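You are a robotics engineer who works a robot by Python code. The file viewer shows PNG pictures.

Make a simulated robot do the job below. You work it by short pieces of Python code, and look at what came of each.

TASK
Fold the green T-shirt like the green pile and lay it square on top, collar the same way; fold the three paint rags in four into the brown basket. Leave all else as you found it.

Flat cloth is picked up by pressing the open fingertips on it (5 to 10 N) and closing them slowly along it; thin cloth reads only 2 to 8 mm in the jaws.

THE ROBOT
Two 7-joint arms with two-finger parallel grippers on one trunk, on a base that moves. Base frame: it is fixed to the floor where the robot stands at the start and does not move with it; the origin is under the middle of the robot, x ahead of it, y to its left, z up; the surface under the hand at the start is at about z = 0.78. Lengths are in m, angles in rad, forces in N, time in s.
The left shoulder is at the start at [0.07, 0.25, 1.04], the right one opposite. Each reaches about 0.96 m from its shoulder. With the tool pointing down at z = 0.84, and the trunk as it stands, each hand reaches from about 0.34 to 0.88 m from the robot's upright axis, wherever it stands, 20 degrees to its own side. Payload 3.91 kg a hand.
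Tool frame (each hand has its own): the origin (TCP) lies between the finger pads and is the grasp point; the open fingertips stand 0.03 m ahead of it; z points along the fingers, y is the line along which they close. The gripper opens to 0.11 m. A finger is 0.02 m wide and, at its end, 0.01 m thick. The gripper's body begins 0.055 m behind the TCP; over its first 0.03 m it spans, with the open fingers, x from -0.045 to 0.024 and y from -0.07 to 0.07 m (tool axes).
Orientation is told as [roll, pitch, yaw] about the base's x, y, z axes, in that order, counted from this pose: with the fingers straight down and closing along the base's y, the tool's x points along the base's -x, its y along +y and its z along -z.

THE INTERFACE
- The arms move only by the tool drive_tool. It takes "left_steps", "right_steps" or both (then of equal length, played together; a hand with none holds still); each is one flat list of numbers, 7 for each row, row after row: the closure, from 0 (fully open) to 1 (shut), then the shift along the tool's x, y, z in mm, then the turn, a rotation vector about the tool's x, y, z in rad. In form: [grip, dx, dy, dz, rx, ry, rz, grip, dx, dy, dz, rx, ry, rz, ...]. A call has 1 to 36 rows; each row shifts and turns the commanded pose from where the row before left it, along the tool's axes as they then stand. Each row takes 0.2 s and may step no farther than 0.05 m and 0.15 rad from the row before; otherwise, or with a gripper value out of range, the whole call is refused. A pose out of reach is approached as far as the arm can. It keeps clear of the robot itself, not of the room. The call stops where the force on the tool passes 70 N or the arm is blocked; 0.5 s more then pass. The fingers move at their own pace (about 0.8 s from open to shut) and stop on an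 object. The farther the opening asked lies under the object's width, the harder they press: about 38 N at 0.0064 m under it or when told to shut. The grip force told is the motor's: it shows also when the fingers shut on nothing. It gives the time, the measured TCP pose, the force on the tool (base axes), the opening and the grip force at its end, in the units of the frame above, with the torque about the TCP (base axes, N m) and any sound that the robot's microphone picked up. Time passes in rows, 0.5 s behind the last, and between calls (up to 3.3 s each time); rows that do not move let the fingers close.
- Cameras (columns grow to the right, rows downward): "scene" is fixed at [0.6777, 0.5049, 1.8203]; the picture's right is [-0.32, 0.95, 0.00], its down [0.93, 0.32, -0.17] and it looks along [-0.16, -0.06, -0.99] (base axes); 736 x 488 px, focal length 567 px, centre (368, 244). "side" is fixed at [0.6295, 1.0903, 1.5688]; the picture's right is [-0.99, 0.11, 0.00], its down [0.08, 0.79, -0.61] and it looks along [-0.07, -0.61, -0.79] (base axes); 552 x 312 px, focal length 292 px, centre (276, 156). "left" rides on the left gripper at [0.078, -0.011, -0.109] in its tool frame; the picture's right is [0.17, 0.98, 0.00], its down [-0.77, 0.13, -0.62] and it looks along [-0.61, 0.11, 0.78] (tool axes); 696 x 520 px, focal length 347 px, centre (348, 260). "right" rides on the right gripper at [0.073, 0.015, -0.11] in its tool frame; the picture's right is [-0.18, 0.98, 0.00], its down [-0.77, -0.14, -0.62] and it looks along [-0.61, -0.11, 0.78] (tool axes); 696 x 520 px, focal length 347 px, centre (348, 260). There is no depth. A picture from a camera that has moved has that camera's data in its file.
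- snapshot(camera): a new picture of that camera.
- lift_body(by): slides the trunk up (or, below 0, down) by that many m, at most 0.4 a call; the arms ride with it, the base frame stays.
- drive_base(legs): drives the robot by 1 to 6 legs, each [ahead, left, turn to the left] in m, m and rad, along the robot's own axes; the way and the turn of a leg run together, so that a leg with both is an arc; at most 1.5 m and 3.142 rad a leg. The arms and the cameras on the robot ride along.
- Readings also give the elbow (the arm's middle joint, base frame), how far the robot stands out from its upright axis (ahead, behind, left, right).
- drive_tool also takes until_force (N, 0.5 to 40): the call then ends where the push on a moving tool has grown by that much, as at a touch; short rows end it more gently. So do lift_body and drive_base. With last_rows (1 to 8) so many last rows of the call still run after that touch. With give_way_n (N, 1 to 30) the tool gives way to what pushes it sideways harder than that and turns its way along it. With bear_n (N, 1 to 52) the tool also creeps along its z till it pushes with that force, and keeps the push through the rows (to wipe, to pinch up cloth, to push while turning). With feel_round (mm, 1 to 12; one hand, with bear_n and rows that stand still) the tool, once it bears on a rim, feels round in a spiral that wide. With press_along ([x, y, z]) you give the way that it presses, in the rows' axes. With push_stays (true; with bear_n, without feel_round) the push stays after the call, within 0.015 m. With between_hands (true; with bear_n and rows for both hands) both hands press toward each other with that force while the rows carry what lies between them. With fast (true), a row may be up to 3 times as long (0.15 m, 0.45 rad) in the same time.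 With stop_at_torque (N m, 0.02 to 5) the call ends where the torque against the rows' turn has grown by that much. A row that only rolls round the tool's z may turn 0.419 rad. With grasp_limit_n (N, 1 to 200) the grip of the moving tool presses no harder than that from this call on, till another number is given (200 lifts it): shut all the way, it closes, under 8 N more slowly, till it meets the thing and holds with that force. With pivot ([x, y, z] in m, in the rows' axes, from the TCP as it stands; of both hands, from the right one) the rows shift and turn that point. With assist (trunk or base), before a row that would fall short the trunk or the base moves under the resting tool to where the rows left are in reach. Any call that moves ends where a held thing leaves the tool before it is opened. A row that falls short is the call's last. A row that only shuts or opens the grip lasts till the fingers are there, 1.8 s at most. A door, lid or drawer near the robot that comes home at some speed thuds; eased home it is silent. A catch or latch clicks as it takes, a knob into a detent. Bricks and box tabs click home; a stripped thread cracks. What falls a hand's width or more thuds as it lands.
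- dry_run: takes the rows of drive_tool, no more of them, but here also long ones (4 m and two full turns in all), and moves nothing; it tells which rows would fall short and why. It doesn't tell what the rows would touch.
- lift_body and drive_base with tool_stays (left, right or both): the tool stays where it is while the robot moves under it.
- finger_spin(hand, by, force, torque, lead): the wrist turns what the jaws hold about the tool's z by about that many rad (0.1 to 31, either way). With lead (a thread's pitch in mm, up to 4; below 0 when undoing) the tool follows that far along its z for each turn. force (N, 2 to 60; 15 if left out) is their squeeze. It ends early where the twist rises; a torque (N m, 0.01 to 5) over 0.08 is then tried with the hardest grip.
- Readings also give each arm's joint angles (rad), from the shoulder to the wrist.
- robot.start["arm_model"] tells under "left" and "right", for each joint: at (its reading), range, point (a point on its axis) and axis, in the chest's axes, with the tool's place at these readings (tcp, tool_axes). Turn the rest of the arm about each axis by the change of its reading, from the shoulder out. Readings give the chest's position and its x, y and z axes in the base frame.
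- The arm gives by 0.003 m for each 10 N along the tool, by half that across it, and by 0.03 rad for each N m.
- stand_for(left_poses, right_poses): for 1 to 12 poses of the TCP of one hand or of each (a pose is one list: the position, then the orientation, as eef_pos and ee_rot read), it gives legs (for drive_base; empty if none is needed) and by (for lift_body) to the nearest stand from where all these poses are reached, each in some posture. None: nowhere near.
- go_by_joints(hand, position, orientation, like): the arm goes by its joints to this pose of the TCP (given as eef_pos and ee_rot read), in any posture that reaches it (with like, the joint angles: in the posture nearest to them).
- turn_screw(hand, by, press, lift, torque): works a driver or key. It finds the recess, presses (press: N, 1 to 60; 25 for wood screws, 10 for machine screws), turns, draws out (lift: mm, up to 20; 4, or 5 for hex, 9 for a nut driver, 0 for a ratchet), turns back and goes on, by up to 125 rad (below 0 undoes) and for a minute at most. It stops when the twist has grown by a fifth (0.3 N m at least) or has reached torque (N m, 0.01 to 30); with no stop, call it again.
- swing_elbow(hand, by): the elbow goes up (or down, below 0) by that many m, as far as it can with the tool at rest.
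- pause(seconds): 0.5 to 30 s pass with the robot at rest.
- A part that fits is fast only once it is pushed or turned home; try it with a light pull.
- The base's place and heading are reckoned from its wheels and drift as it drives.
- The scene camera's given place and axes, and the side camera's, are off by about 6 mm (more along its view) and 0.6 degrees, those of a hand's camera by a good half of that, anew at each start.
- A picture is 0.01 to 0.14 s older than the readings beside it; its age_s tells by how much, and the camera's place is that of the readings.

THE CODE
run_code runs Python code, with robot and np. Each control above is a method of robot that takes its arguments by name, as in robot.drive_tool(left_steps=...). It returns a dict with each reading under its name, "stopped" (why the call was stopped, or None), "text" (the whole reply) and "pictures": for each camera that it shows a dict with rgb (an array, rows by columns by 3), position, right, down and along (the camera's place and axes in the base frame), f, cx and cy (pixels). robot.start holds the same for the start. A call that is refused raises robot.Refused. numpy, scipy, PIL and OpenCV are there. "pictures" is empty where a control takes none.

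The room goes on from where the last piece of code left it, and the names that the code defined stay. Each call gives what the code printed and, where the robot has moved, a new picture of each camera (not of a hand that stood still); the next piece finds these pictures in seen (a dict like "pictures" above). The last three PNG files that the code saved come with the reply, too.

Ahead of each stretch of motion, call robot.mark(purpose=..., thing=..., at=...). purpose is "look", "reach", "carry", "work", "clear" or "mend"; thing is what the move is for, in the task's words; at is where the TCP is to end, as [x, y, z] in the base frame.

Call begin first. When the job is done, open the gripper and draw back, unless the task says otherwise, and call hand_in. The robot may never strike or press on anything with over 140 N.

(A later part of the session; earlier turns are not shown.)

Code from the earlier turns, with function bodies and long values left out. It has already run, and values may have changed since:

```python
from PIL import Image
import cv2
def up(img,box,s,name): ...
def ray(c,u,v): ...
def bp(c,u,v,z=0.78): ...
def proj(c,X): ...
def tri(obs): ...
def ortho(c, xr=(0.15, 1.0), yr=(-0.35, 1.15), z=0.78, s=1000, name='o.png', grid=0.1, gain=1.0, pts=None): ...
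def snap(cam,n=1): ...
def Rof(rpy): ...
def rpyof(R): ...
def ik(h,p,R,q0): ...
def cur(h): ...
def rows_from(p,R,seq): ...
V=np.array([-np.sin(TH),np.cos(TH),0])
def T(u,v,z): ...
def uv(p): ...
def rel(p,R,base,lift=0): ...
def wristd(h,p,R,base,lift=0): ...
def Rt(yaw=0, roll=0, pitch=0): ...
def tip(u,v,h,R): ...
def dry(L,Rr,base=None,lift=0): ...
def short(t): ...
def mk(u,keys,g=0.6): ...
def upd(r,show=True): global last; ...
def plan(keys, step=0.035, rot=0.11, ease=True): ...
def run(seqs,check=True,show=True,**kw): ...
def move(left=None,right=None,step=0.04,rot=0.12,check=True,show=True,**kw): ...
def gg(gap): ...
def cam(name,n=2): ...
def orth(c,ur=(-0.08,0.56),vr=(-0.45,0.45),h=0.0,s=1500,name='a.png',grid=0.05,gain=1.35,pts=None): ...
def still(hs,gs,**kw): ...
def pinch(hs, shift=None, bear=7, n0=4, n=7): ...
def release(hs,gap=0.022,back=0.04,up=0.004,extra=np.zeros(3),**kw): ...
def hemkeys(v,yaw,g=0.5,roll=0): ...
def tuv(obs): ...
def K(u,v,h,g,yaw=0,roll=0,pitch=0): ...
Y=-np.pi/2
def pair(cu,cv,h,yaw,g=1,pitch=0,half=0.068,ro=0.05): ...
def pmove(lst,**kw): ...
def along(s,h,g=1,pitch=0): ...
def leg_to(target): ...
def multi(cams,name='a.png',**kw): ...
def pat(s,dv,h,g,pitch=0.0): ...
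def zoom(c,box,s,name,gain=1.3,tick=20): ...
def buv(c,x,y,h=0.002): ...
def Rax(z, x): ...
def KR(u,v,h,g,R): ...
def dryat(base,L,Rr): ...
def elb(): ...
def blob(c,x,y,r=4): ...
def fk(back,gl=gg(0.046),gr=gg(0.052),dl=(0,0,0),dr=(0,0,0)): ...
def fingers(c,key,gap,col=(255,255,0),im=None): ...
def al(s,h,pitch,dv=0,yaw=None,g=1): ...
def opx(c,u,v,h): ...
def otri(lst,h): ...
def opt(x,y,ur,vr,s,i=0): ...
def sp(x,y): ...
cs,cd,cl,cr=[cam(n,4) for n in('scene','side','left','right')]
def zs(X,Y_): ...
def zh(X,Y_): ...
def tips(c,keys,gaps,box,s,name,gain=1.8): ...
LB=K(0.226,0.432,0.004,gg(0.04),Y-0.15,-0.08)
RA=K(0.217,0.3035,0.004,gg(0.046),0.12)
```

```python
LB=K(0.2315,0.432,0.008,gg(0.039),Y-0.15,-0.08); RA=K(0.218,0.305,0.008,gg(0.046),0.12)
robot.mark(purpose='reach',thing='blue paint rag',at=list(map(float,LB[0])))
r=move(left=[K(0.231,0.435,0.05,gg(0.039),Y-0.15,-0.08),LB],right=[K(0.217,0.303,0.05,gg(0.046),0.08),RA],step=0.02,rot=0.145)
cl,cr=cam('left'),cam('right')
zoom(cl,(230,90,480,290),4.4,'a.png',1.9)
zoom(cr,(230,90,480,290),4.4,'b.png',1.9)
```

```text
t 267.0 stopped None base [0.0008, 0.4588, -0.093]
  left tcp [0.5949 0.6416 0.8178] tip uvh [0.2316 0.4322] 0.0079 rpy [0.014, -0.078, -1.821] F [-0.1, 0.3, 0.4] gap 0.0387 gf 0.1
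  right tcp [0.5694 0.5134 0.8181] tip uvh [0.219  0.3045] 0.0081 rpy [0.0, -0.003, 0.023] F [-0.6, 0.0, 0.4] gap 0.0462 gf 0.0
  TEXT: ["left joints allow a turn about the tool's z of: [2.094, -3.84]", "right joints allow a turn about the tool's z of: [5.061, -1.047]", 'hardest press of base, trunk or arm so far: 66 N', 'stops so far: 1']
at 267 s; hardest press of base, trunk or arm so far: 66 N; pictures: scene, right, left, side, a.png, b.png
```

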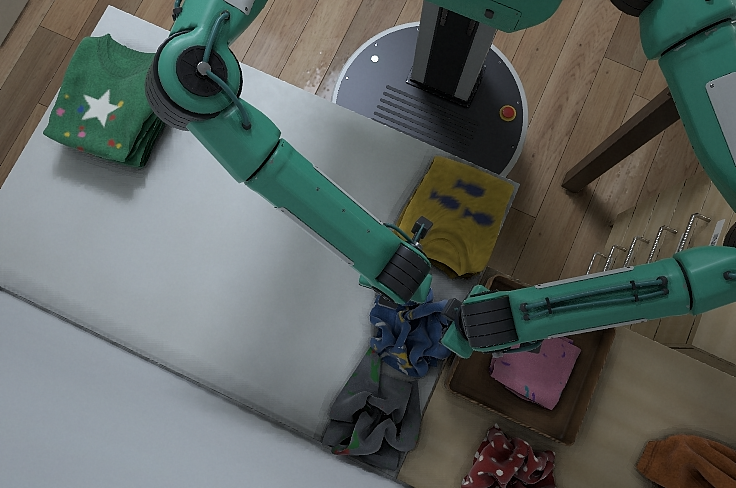

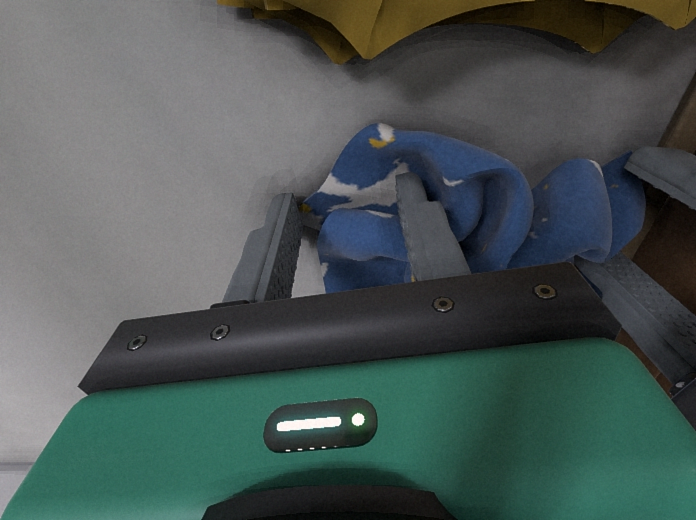

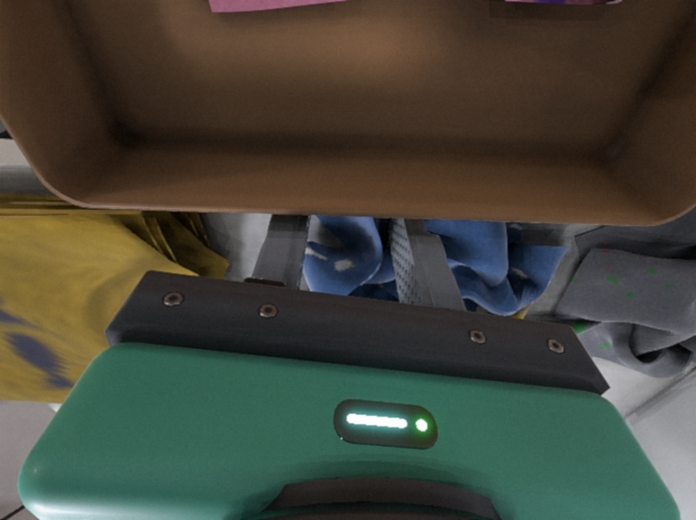

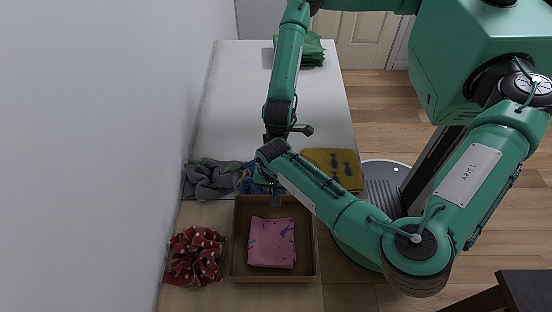

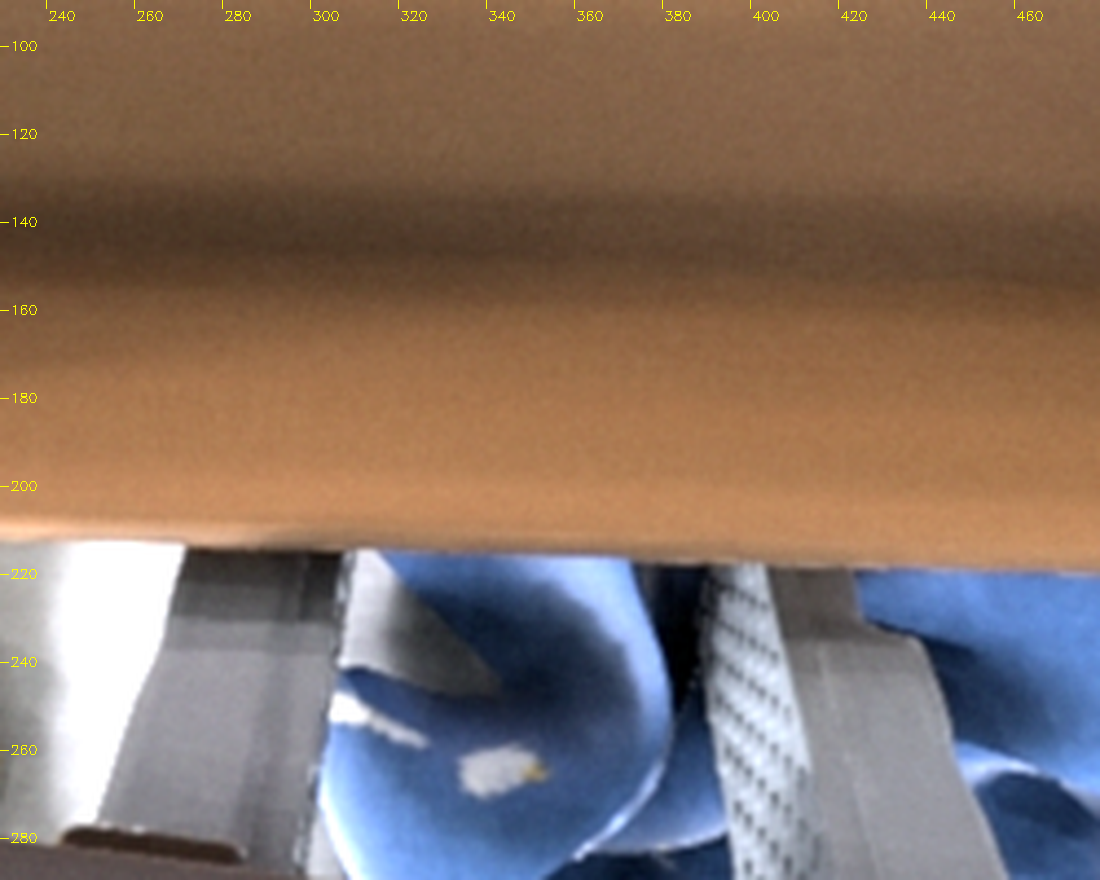

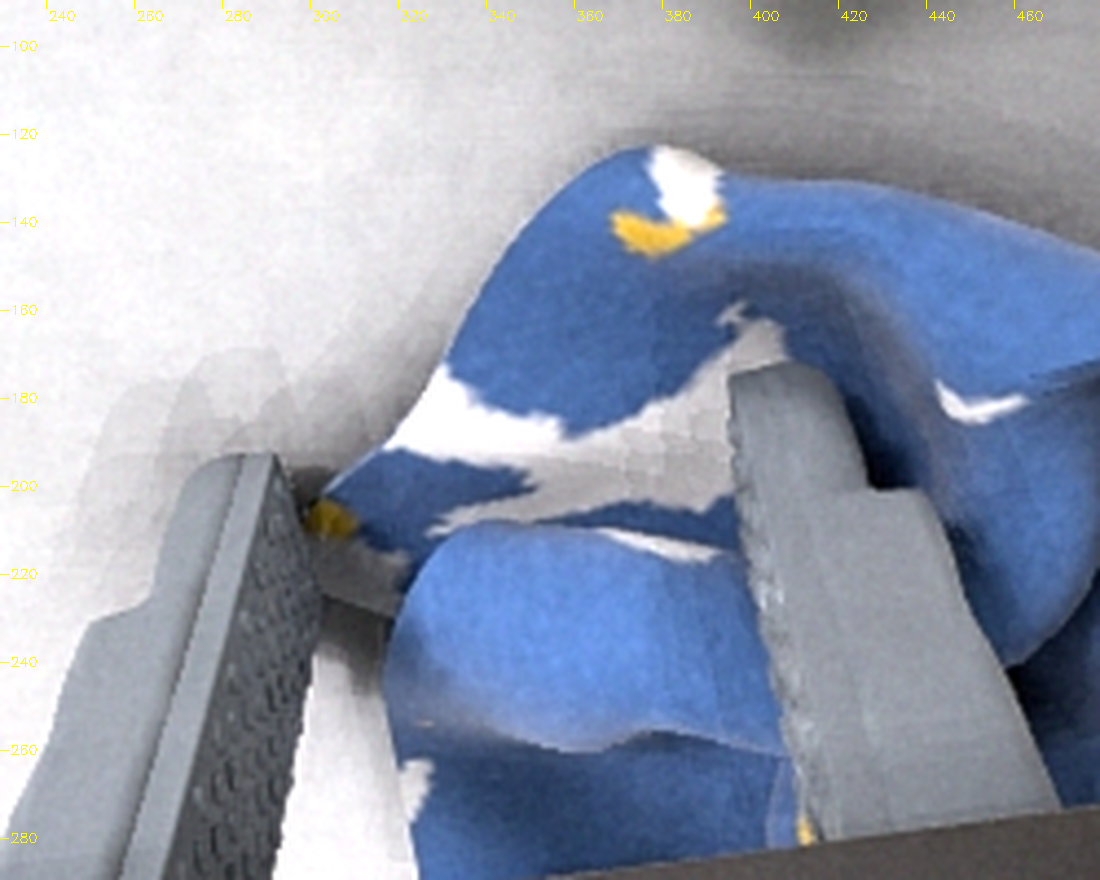

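```python
robot.mark(purpose='work',thing='blue paint rag',at=list(map(float,cur('left')[0]-np.array([0,0,0.005]))))
r=pinch(['left','right'],bear=7,n0=4,n=7)
cl,cr=cam('left'),cam('right')
zoom(cl,(230,90,480,290),4.4,'a.png',1.9)
zoom(cr,(230,90,680,290),3,'b.png',1.9)
```

```text
pressed 0 [('left', [-0.8, 1.7, 6.2], np.float64(0.0026)), ('right', [0.6, 0.4, 7.5], np.float64(0.0026))]
t 271.2 stopped None base [0.0008, 0.4588, -0.093]
  left tcp [0.5955 0.6405 0.8128] tip uvh [0.2326 0.4311] 0.0029 rpy [0.023, -0.079, -1.82] F [0.2, 0.1, 7.0] gap 0.0025 gf 37.8
  right tcp [0.5693 0.513  0.8126] tip uvh [0.2191 0.304 ] 0.0026 rpy [-0.004, -0.009, 0.023] F [-0.3, 0.5, 6.5] gap 0.0025 gf 38.5
  TEXT: ["left joints allow a turn about the tool's z of: [2.094, -2.793]", "right joints allow a turn about the tool's z of: [5.061, -1.047]", 'hardest press of base, trunk or arm so far: 66 N', 'stops so far: 1']
at 271 s; hardest press of base, trunk or arm so far: 66 N; pictures: scene, right, left, side, a.png, b.png
```

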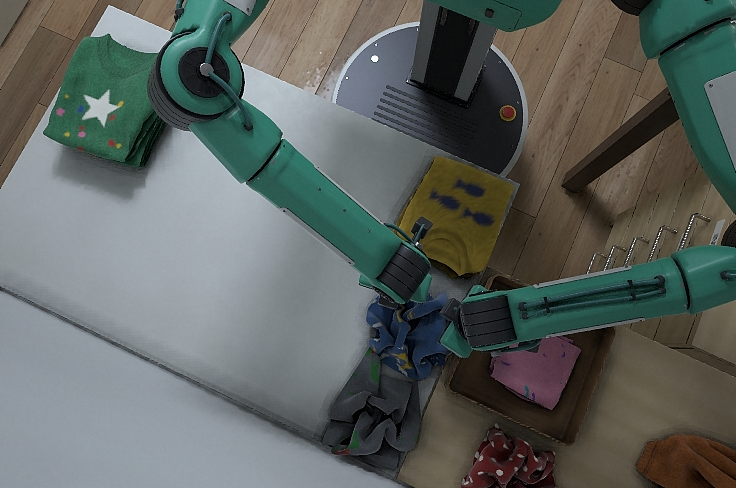

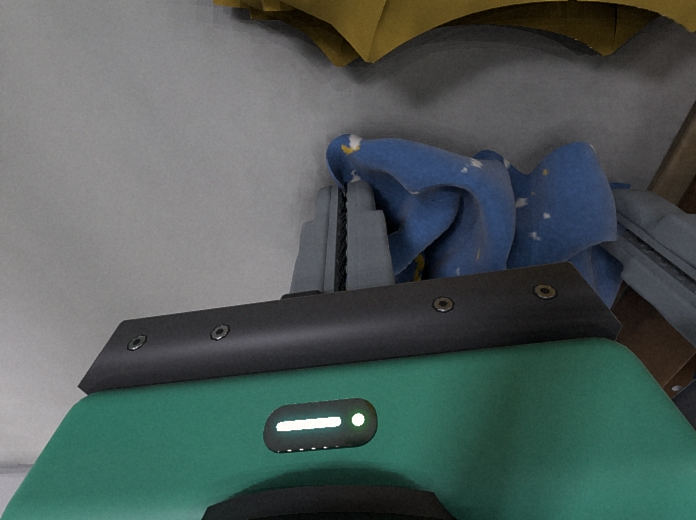

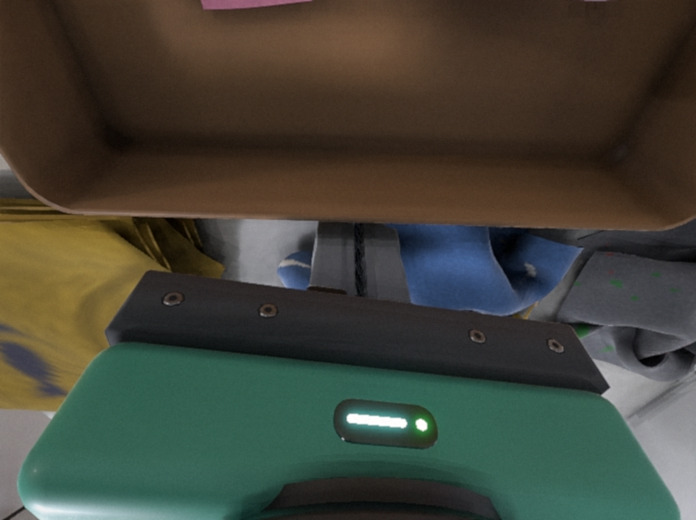

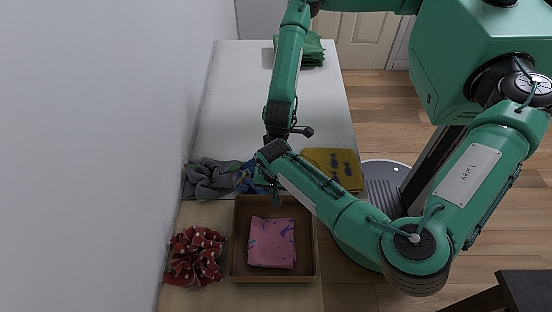

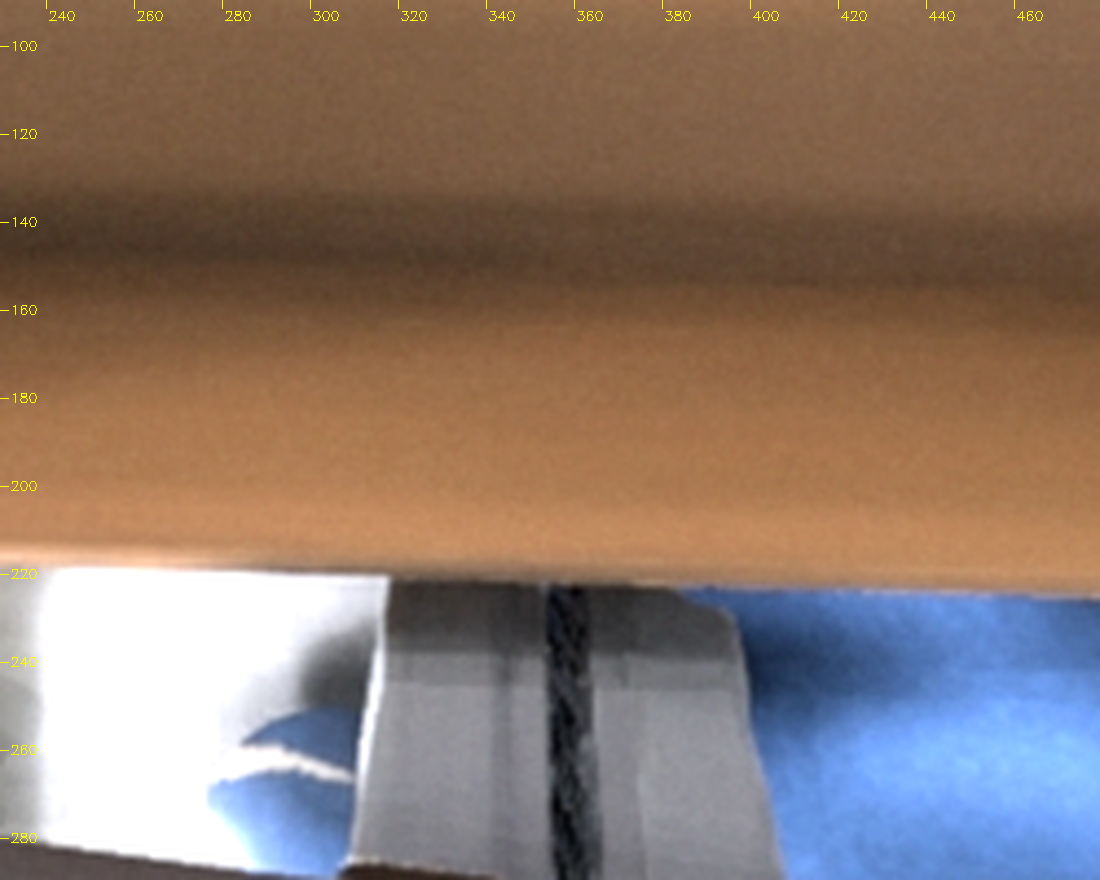

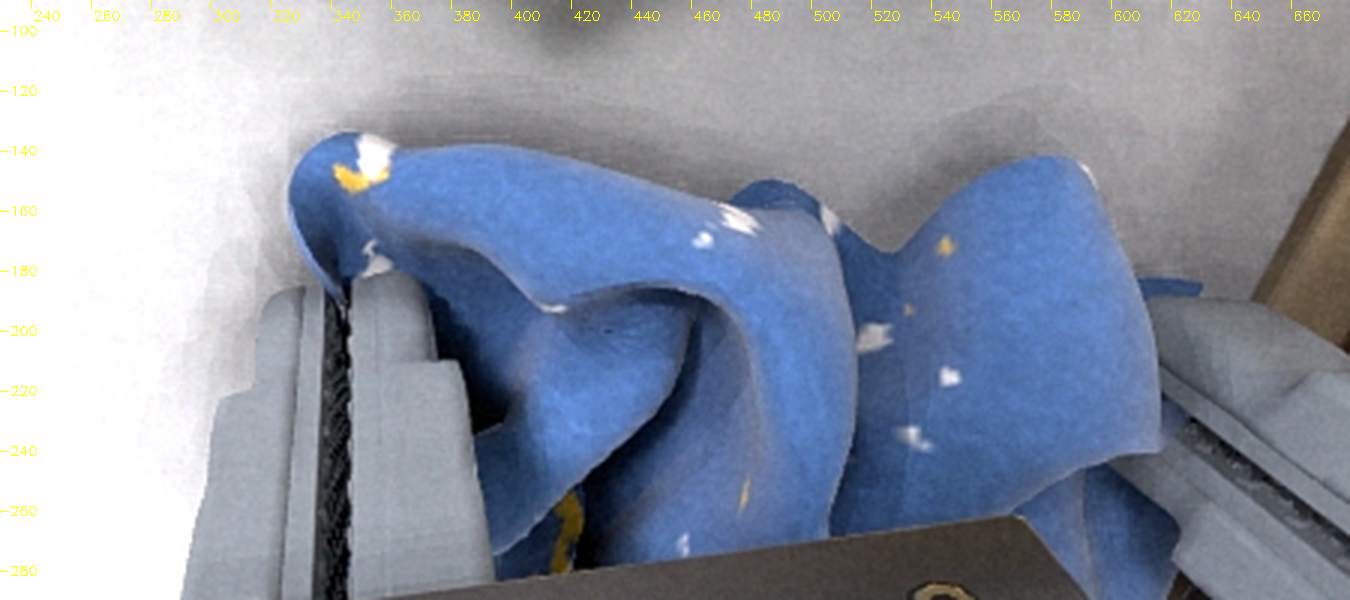

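```python
Ls=[K(0.245,0.428,0.06,1,Y-0.12,-0.1),K(0.262,0.415,0.16,1,Y-0.08,-0.2),K(0.26,0.36,0.255,1,Y,-0.35),K(0.235,0.18,0.28,1,Y,-0.5)]
Rs=[K(0.235,0.295,0.06,1,-0.15,0.03),K(0.255,0.272,0.16,1,-0.7,0.15),K(0.26,0.208,0.255,1,-1.2,0.33),K(0.235,0.022,0.28,1,Y,0.5)]
robot.mark(purpose='carry',thing='blue paint rag',at=list(map(float,Ls[-1][0])))
r=move(left=Ls,right=Rs,step=0.03,rot=0.13)
elb()
cs,cd,cl,cr=[cam(n,3) for n in('scene','side','left','right')]
zoom(cs,(200,150,480,400),3.8,'a.png',1.7)
zoom(cd,(190,20,340,210),5,'b.png',1.7)
```

```text
t 276.1 stopped None base [0.0008, 0.4587, -0.093]
  left tcp [0.5759 0.4013 1.0827] tip uvh [0.2363 0.1793] 0.2763 rpy [-0.005, -0.496, -1.67] F [-0.2, -0.2, 0.2] gap 0.0025 gf 37.7
  right tcp [0.5572 0.2158 1.082 ] tip uvh [0.2359 0.0217] 0.2757 rpy [-0.01, 0.504, -1.672] F [0.0, 0.8, -0.1] gap 0.0025 gf 37.7
  TEXT: ["left joints allow a turn about the tool's z of: [2.618, -4.014]", "right joints allow a turn about the tool's z of: [4.189, -2.269]", 'hardest press of base, trunk or arm so far: 66 N', 'stops so far: 1']
  elbows [0.4672, 0.8401, 1.195] [0.263, -0.114, 1.272] [ 2.04  0.88 -1.95  1.8  -0.92  1.13 -0.81]
at 277 s; hardest press of base, trunk or arm so far: 66 N; pictures: scene, right, left, side, a.png, b.png
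```

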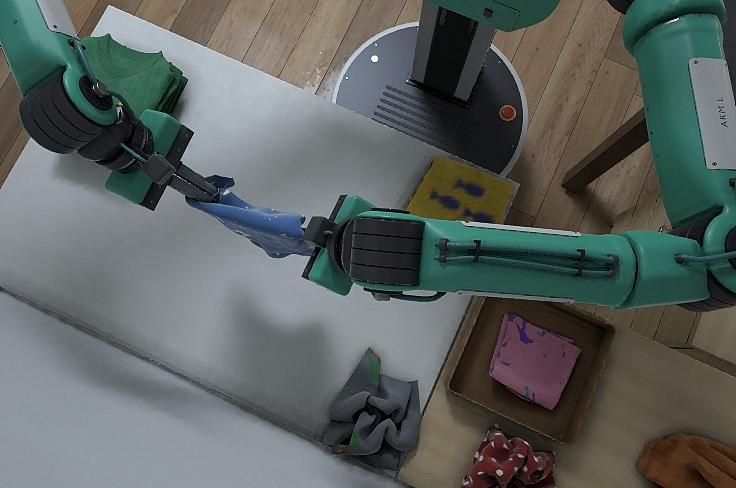

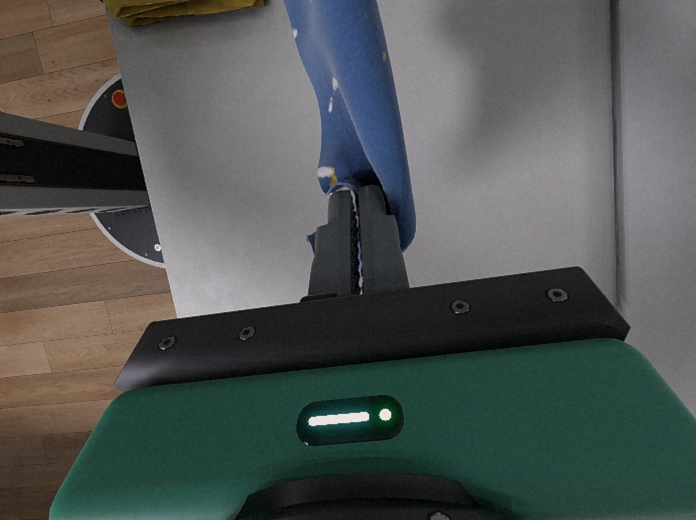

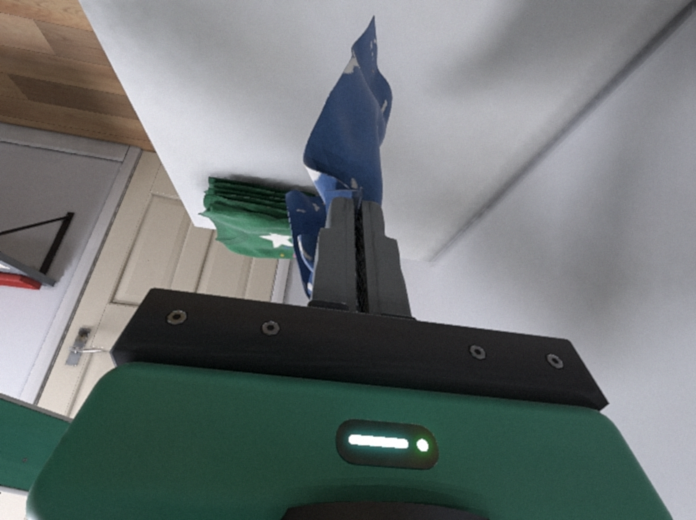

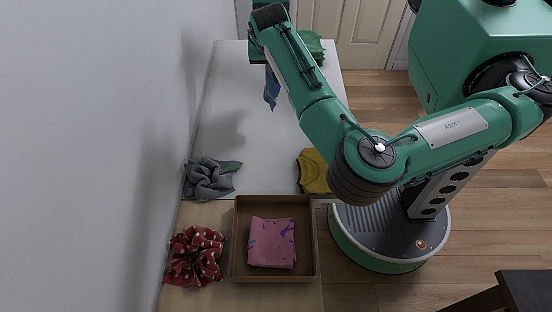

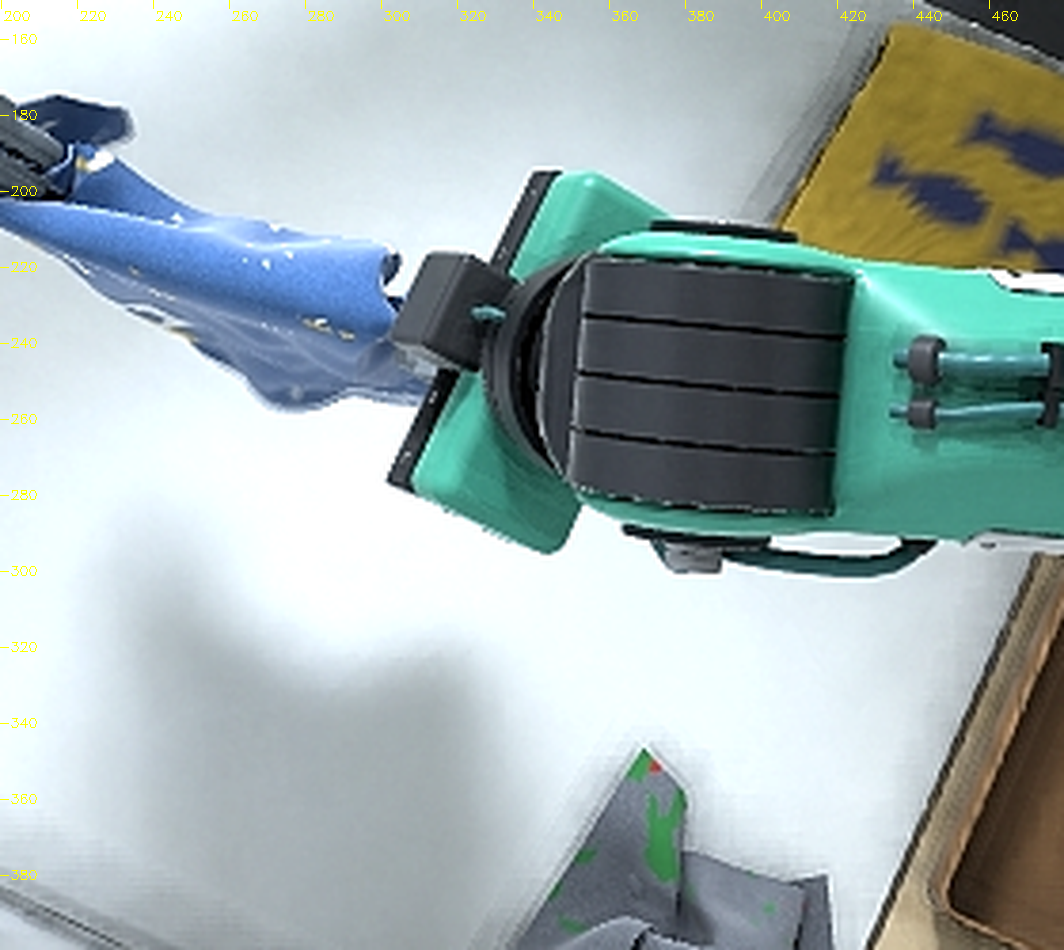

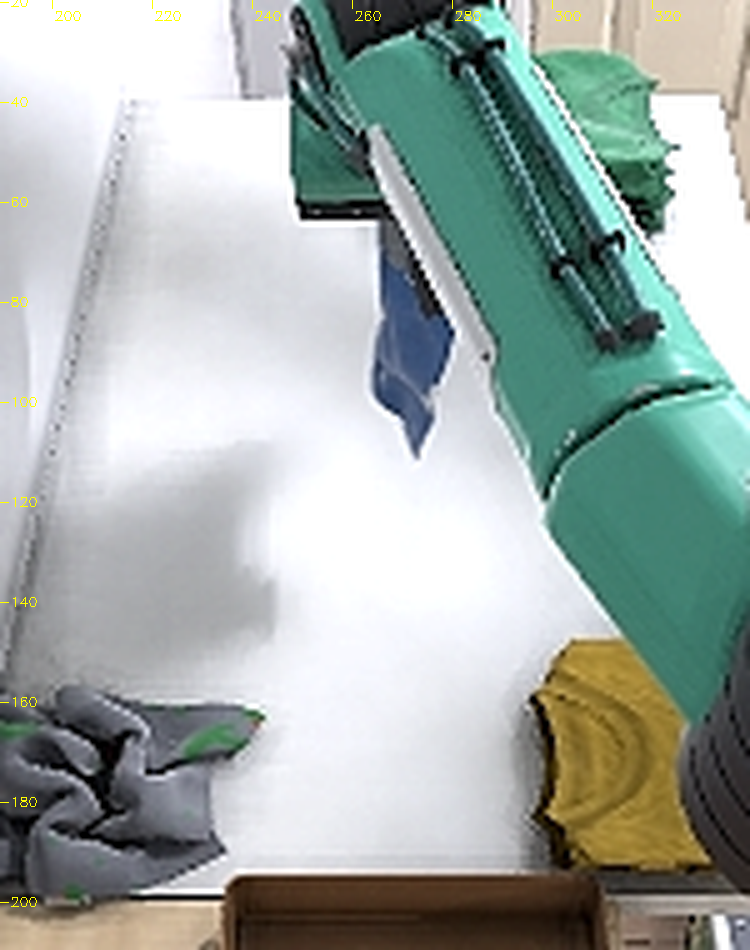

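```python
cs=cam('scene',6); cr=cam('right',6)
zoom(cs,(165,160,335,275),7.5,'a.png',1.5,10)
zoom(cr,(250,0,470,310),3.4,'b.png',2.0)
zoom(cl,(250,0,470,320),3.3,'c.png',1.8)
print('bottom L',tuv([(cl,374,15),(cd,272.5,111)]))
```

```text
bottom L (array([0.2372, 0.1632, 0.0943]), [array([-2.4, -1.2]), array([-0.6, -0.1])])
at 277 s; hardest press of base, trunk or arm so far: 66 N; pictures: a.png, b.png, c.png
```

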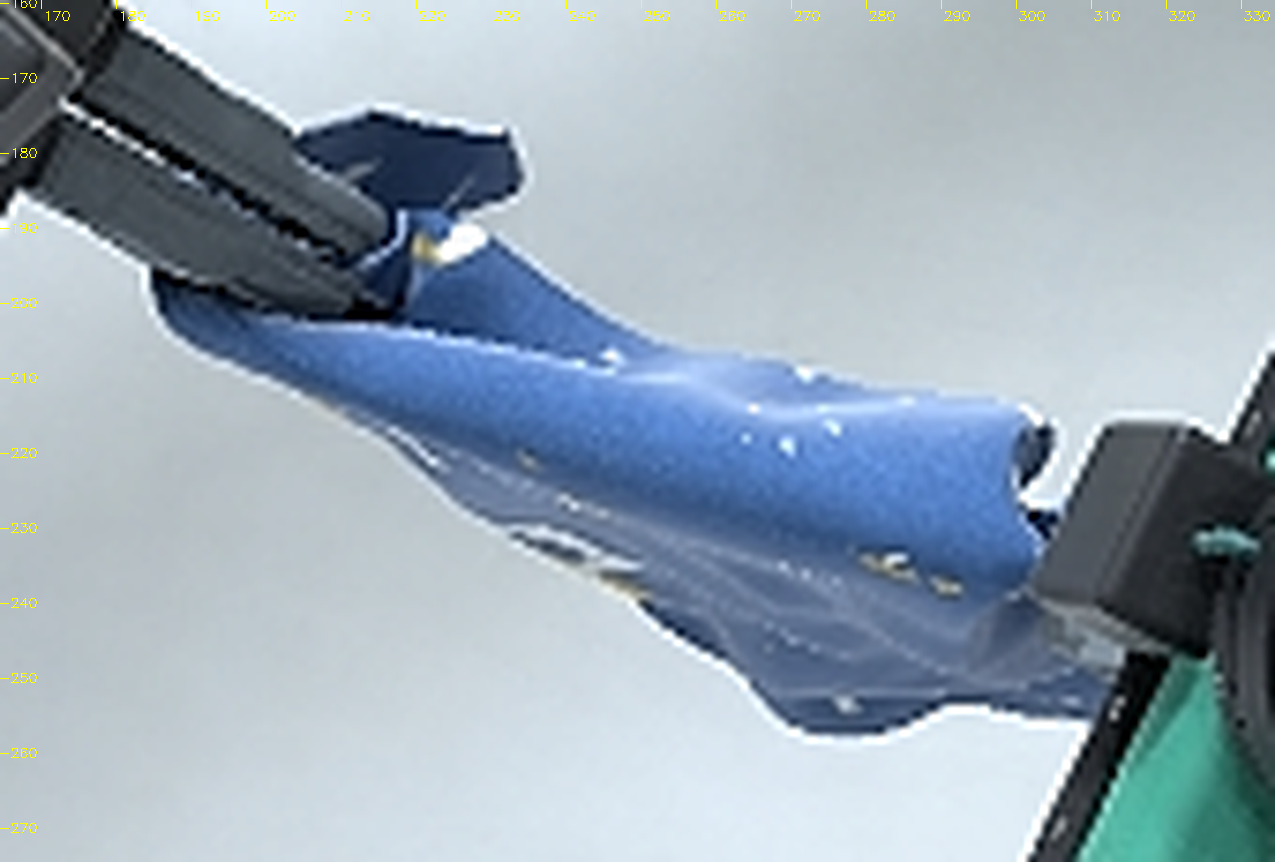

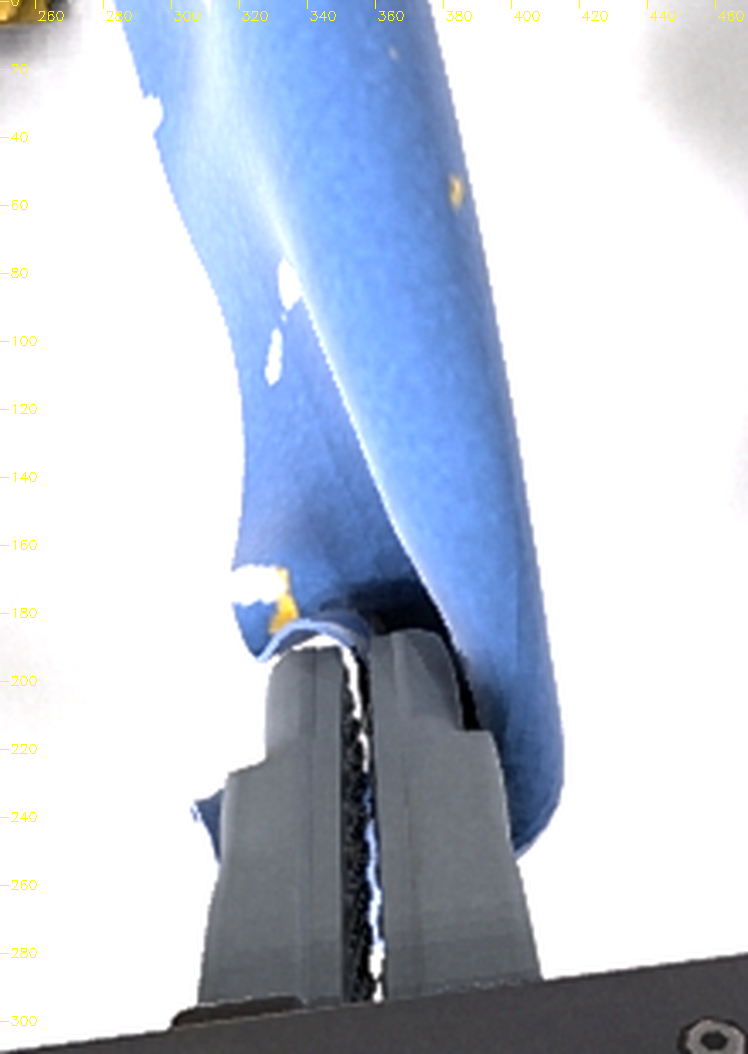

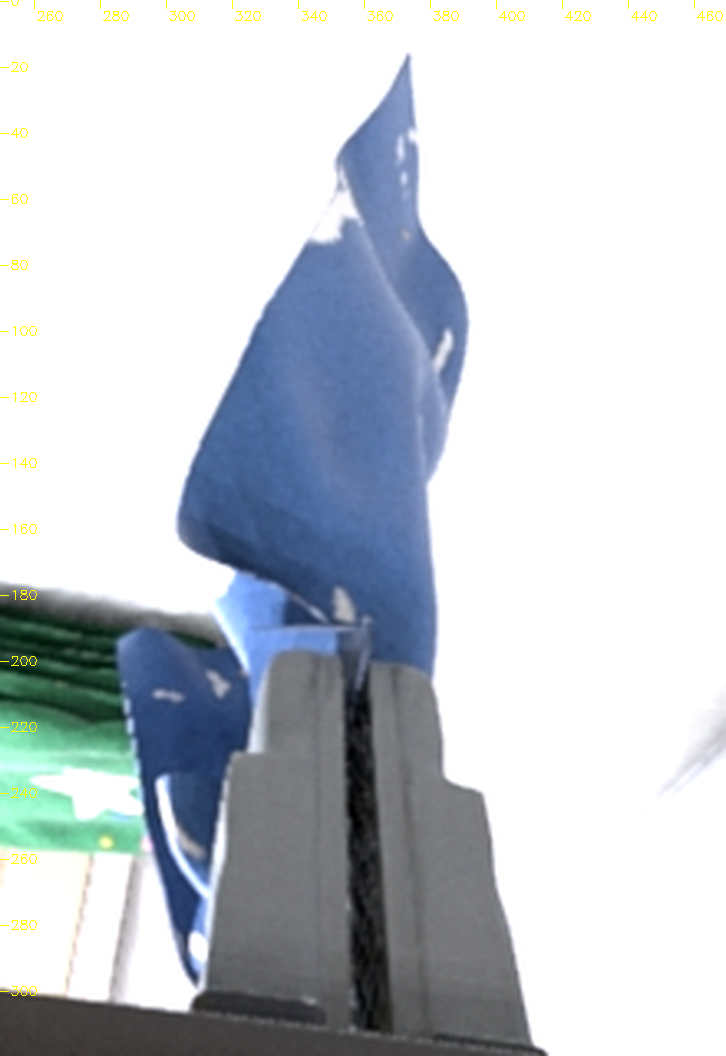

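```python
Ls=[K(0.225,0.2,0.276,1,Y,-0.55)]; Rs=[K(0.225,0.002,0.276,1,Y,0.55)]
robot.mark(purpose='work',thing='blue paint rag',at=list(map(float,Ls[-1][0])))
r=move(left=Ls,right=Rs,step=0.003,rot=0.13,until_force=2.5)
cs,cd,cl,cr=[cam(n,4) for n in('scene','side','left','right')]
zoom(cs,(150,140,350,275),6.5,'a.png',1.5,10)
zoom(cr,(250,0,470,310),3.4,'b.png',2.0)
zoom(cl,(250,0,470,320),3.3,'c.png',1.8)
```

```text
t 278.7 stopped stopped in row 6 (right hand): the force on the tool changed by as much as was asked; the commanded pose now lies on the row's line, as far along as the tool got base [0.0008, 0.4587, -0.093]
  left tcp [0.5723 0.4087 1.0825] tip uvh [0.2319 0.1858] 0.2764 rpy [-0.009, -0.517, -1.667] F [0.0, -2.1, -0.3] gap 0.0025 gf 38.0
  right tcp [0.5526 0.2091 1.082 ] tip uvh [0.2321 0.0149] 0.276 rpy [-0.005, 0.519, -1.672] F [0.0, 2.1, -0.1] gap 0.0025 gf 38.1
  TEXT: ["left joints allow a turn about the tool's z of: [2.618, -4.014]", "right joints allow a turn about the tool's z of: [4.189, -2.269]", 'hardest press of base, trunk or arm so far: 66 N', 'stops so far: 1', "stopped in row 6 (right hand): the force on the tool changed by as much as was asked; the commanded pose now lies on the row's line, as far along as the tool got"]
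at 280 s; hardest press of base, trunk or arm so far: 66 N; pictures: scene, right, left, side, a.png, b.png, c.png
```

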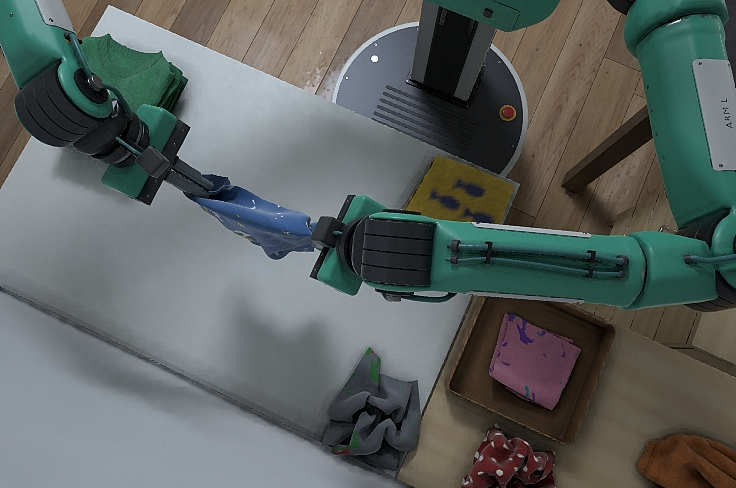

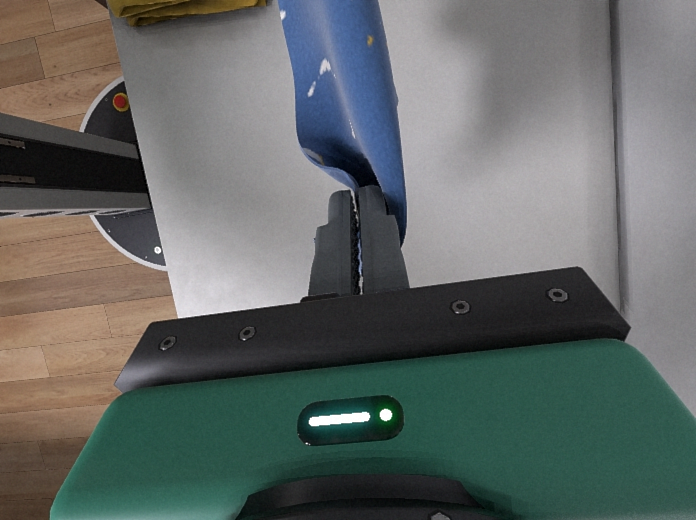

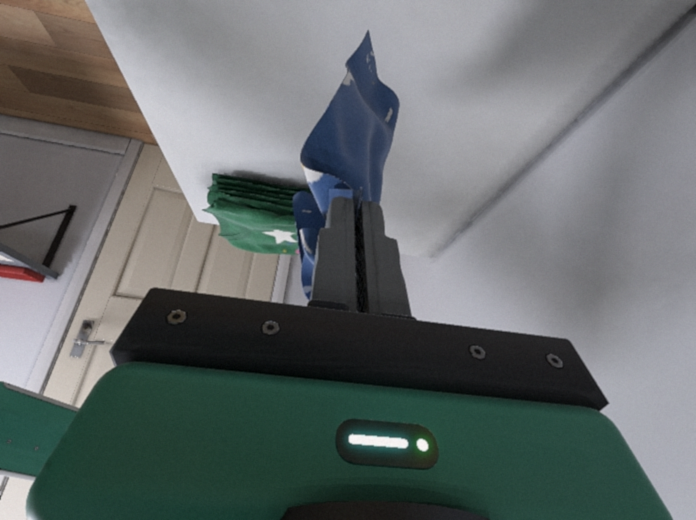

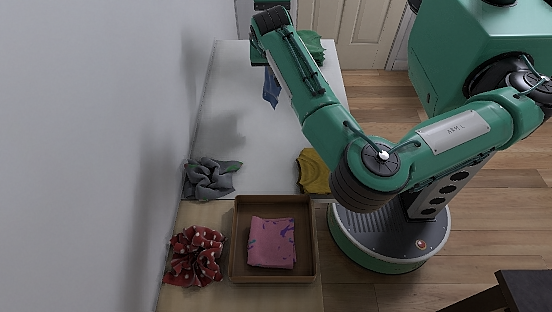

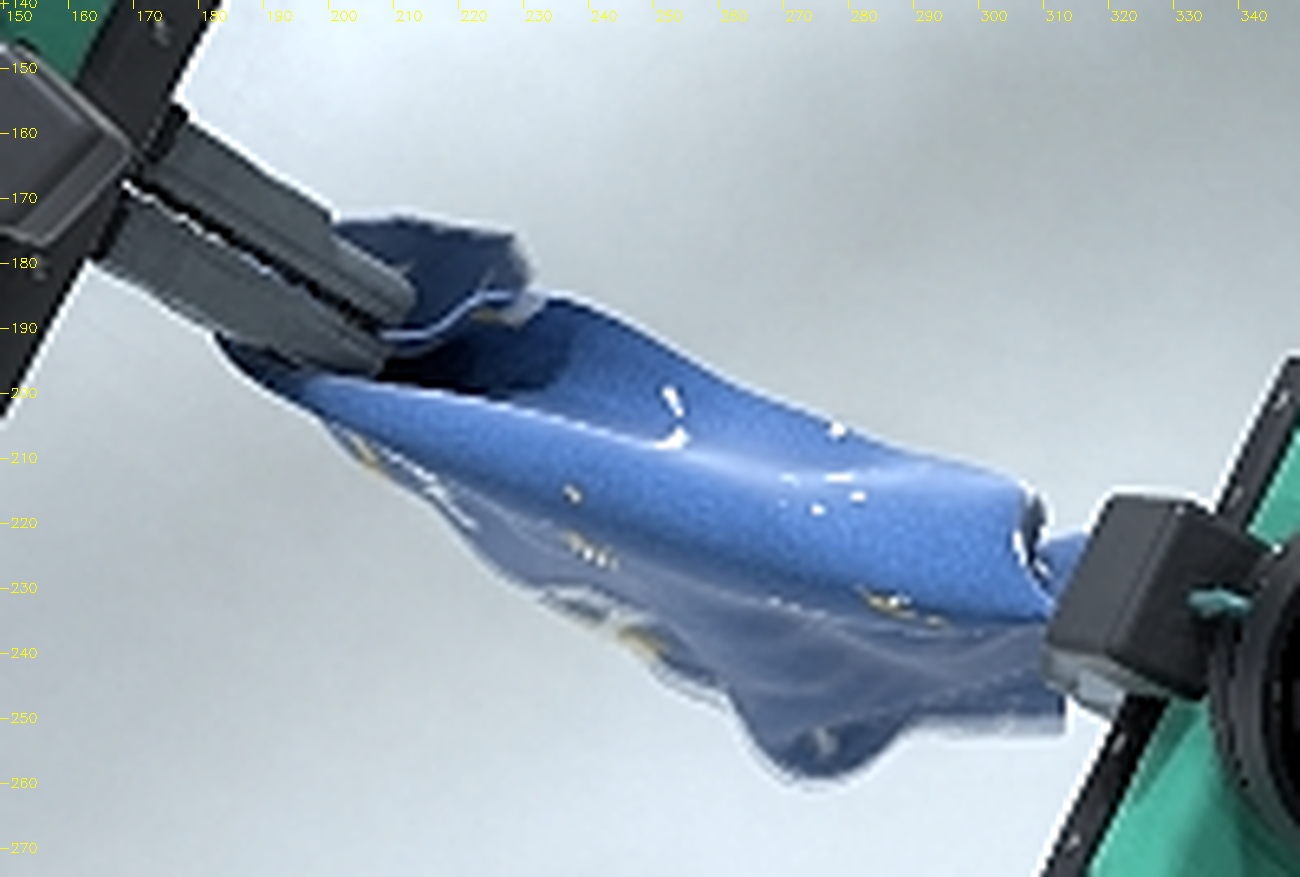

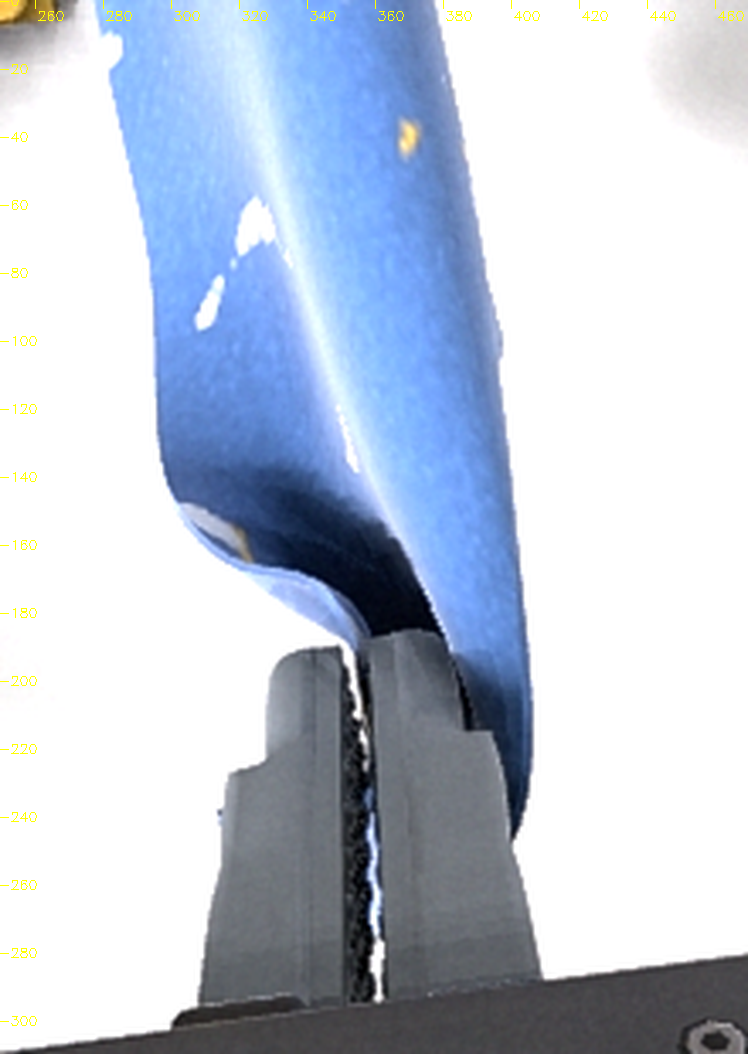

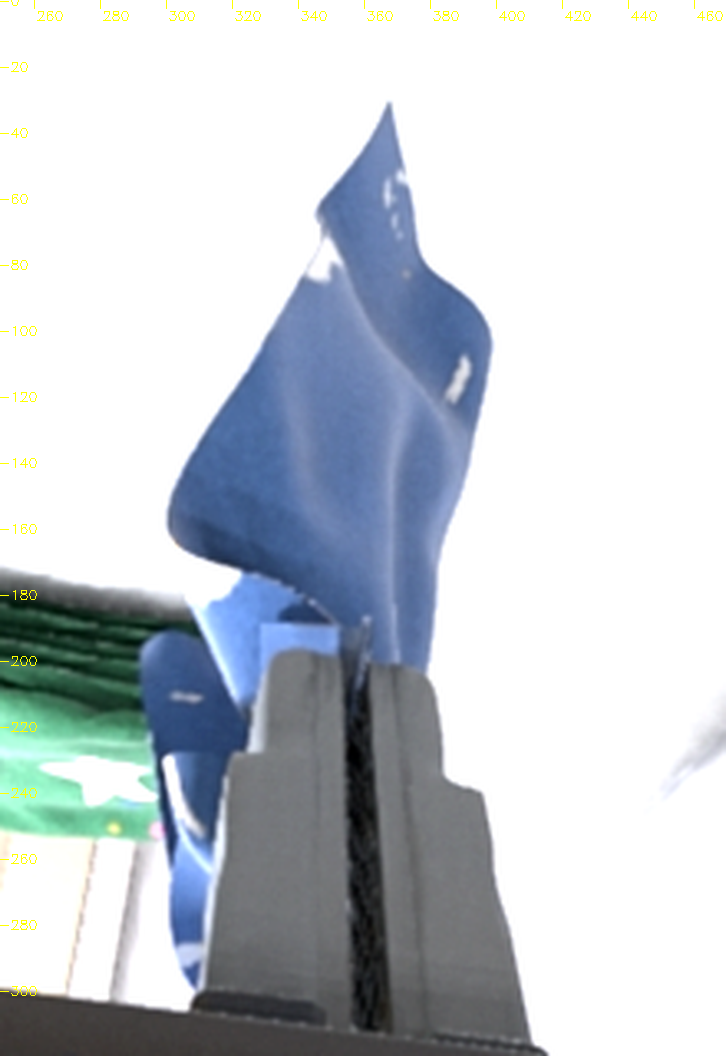

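```python
p,R=cur('right')
robot.mark(purpose='mend',thing='blue paint rag',at=list(map(float,p-V*0.014)))
seq=[(p,R,1.0)]*3+[(p-V*0.002*i,R,1.0) for i in range(1,8)]
r=run({'right':seq},grasp_limit_n=1.5,until_force=10)
cs,cl,cr=[cam(n,3) for n in('scene','left','right')]
zoom(cs,(150,140,350,275),6.5,'a.png',1.5,10)
zoom(cr,(250,0,470,310),3.4,'b.png',2.0)
```

```text
t 282.2 stopped None base [0.0008, 0.4588, -0.093]
  left tcp [0.5725 0.4081 1.083 ] tip uvh [0.2322 0.185 ] 0.277 rpy [-0.005, -0.525, -1.67] F [0.1, -5.8, -0.6] gap 0.0025 gf 37.9
  right tcp [0.5507 0.1966 1.0814] tip uvh [0.2314 0.0026] 0.2755 rpy [-0.004, 0.529, -1.669] F [0.3, 6.2, 0.5] gap 0.0037 gf 4.7
  TEXT: ["right joints allow a turn about the tool's z of: [4.189, -2.269]", 'hardest press of base, trunk or arm so far: 66 N', 'stops so far: 1']
at 282 s; hardest press of base, trunk or arm so far: 66 N; pictures: scene, right, side, a.png, b.png
```

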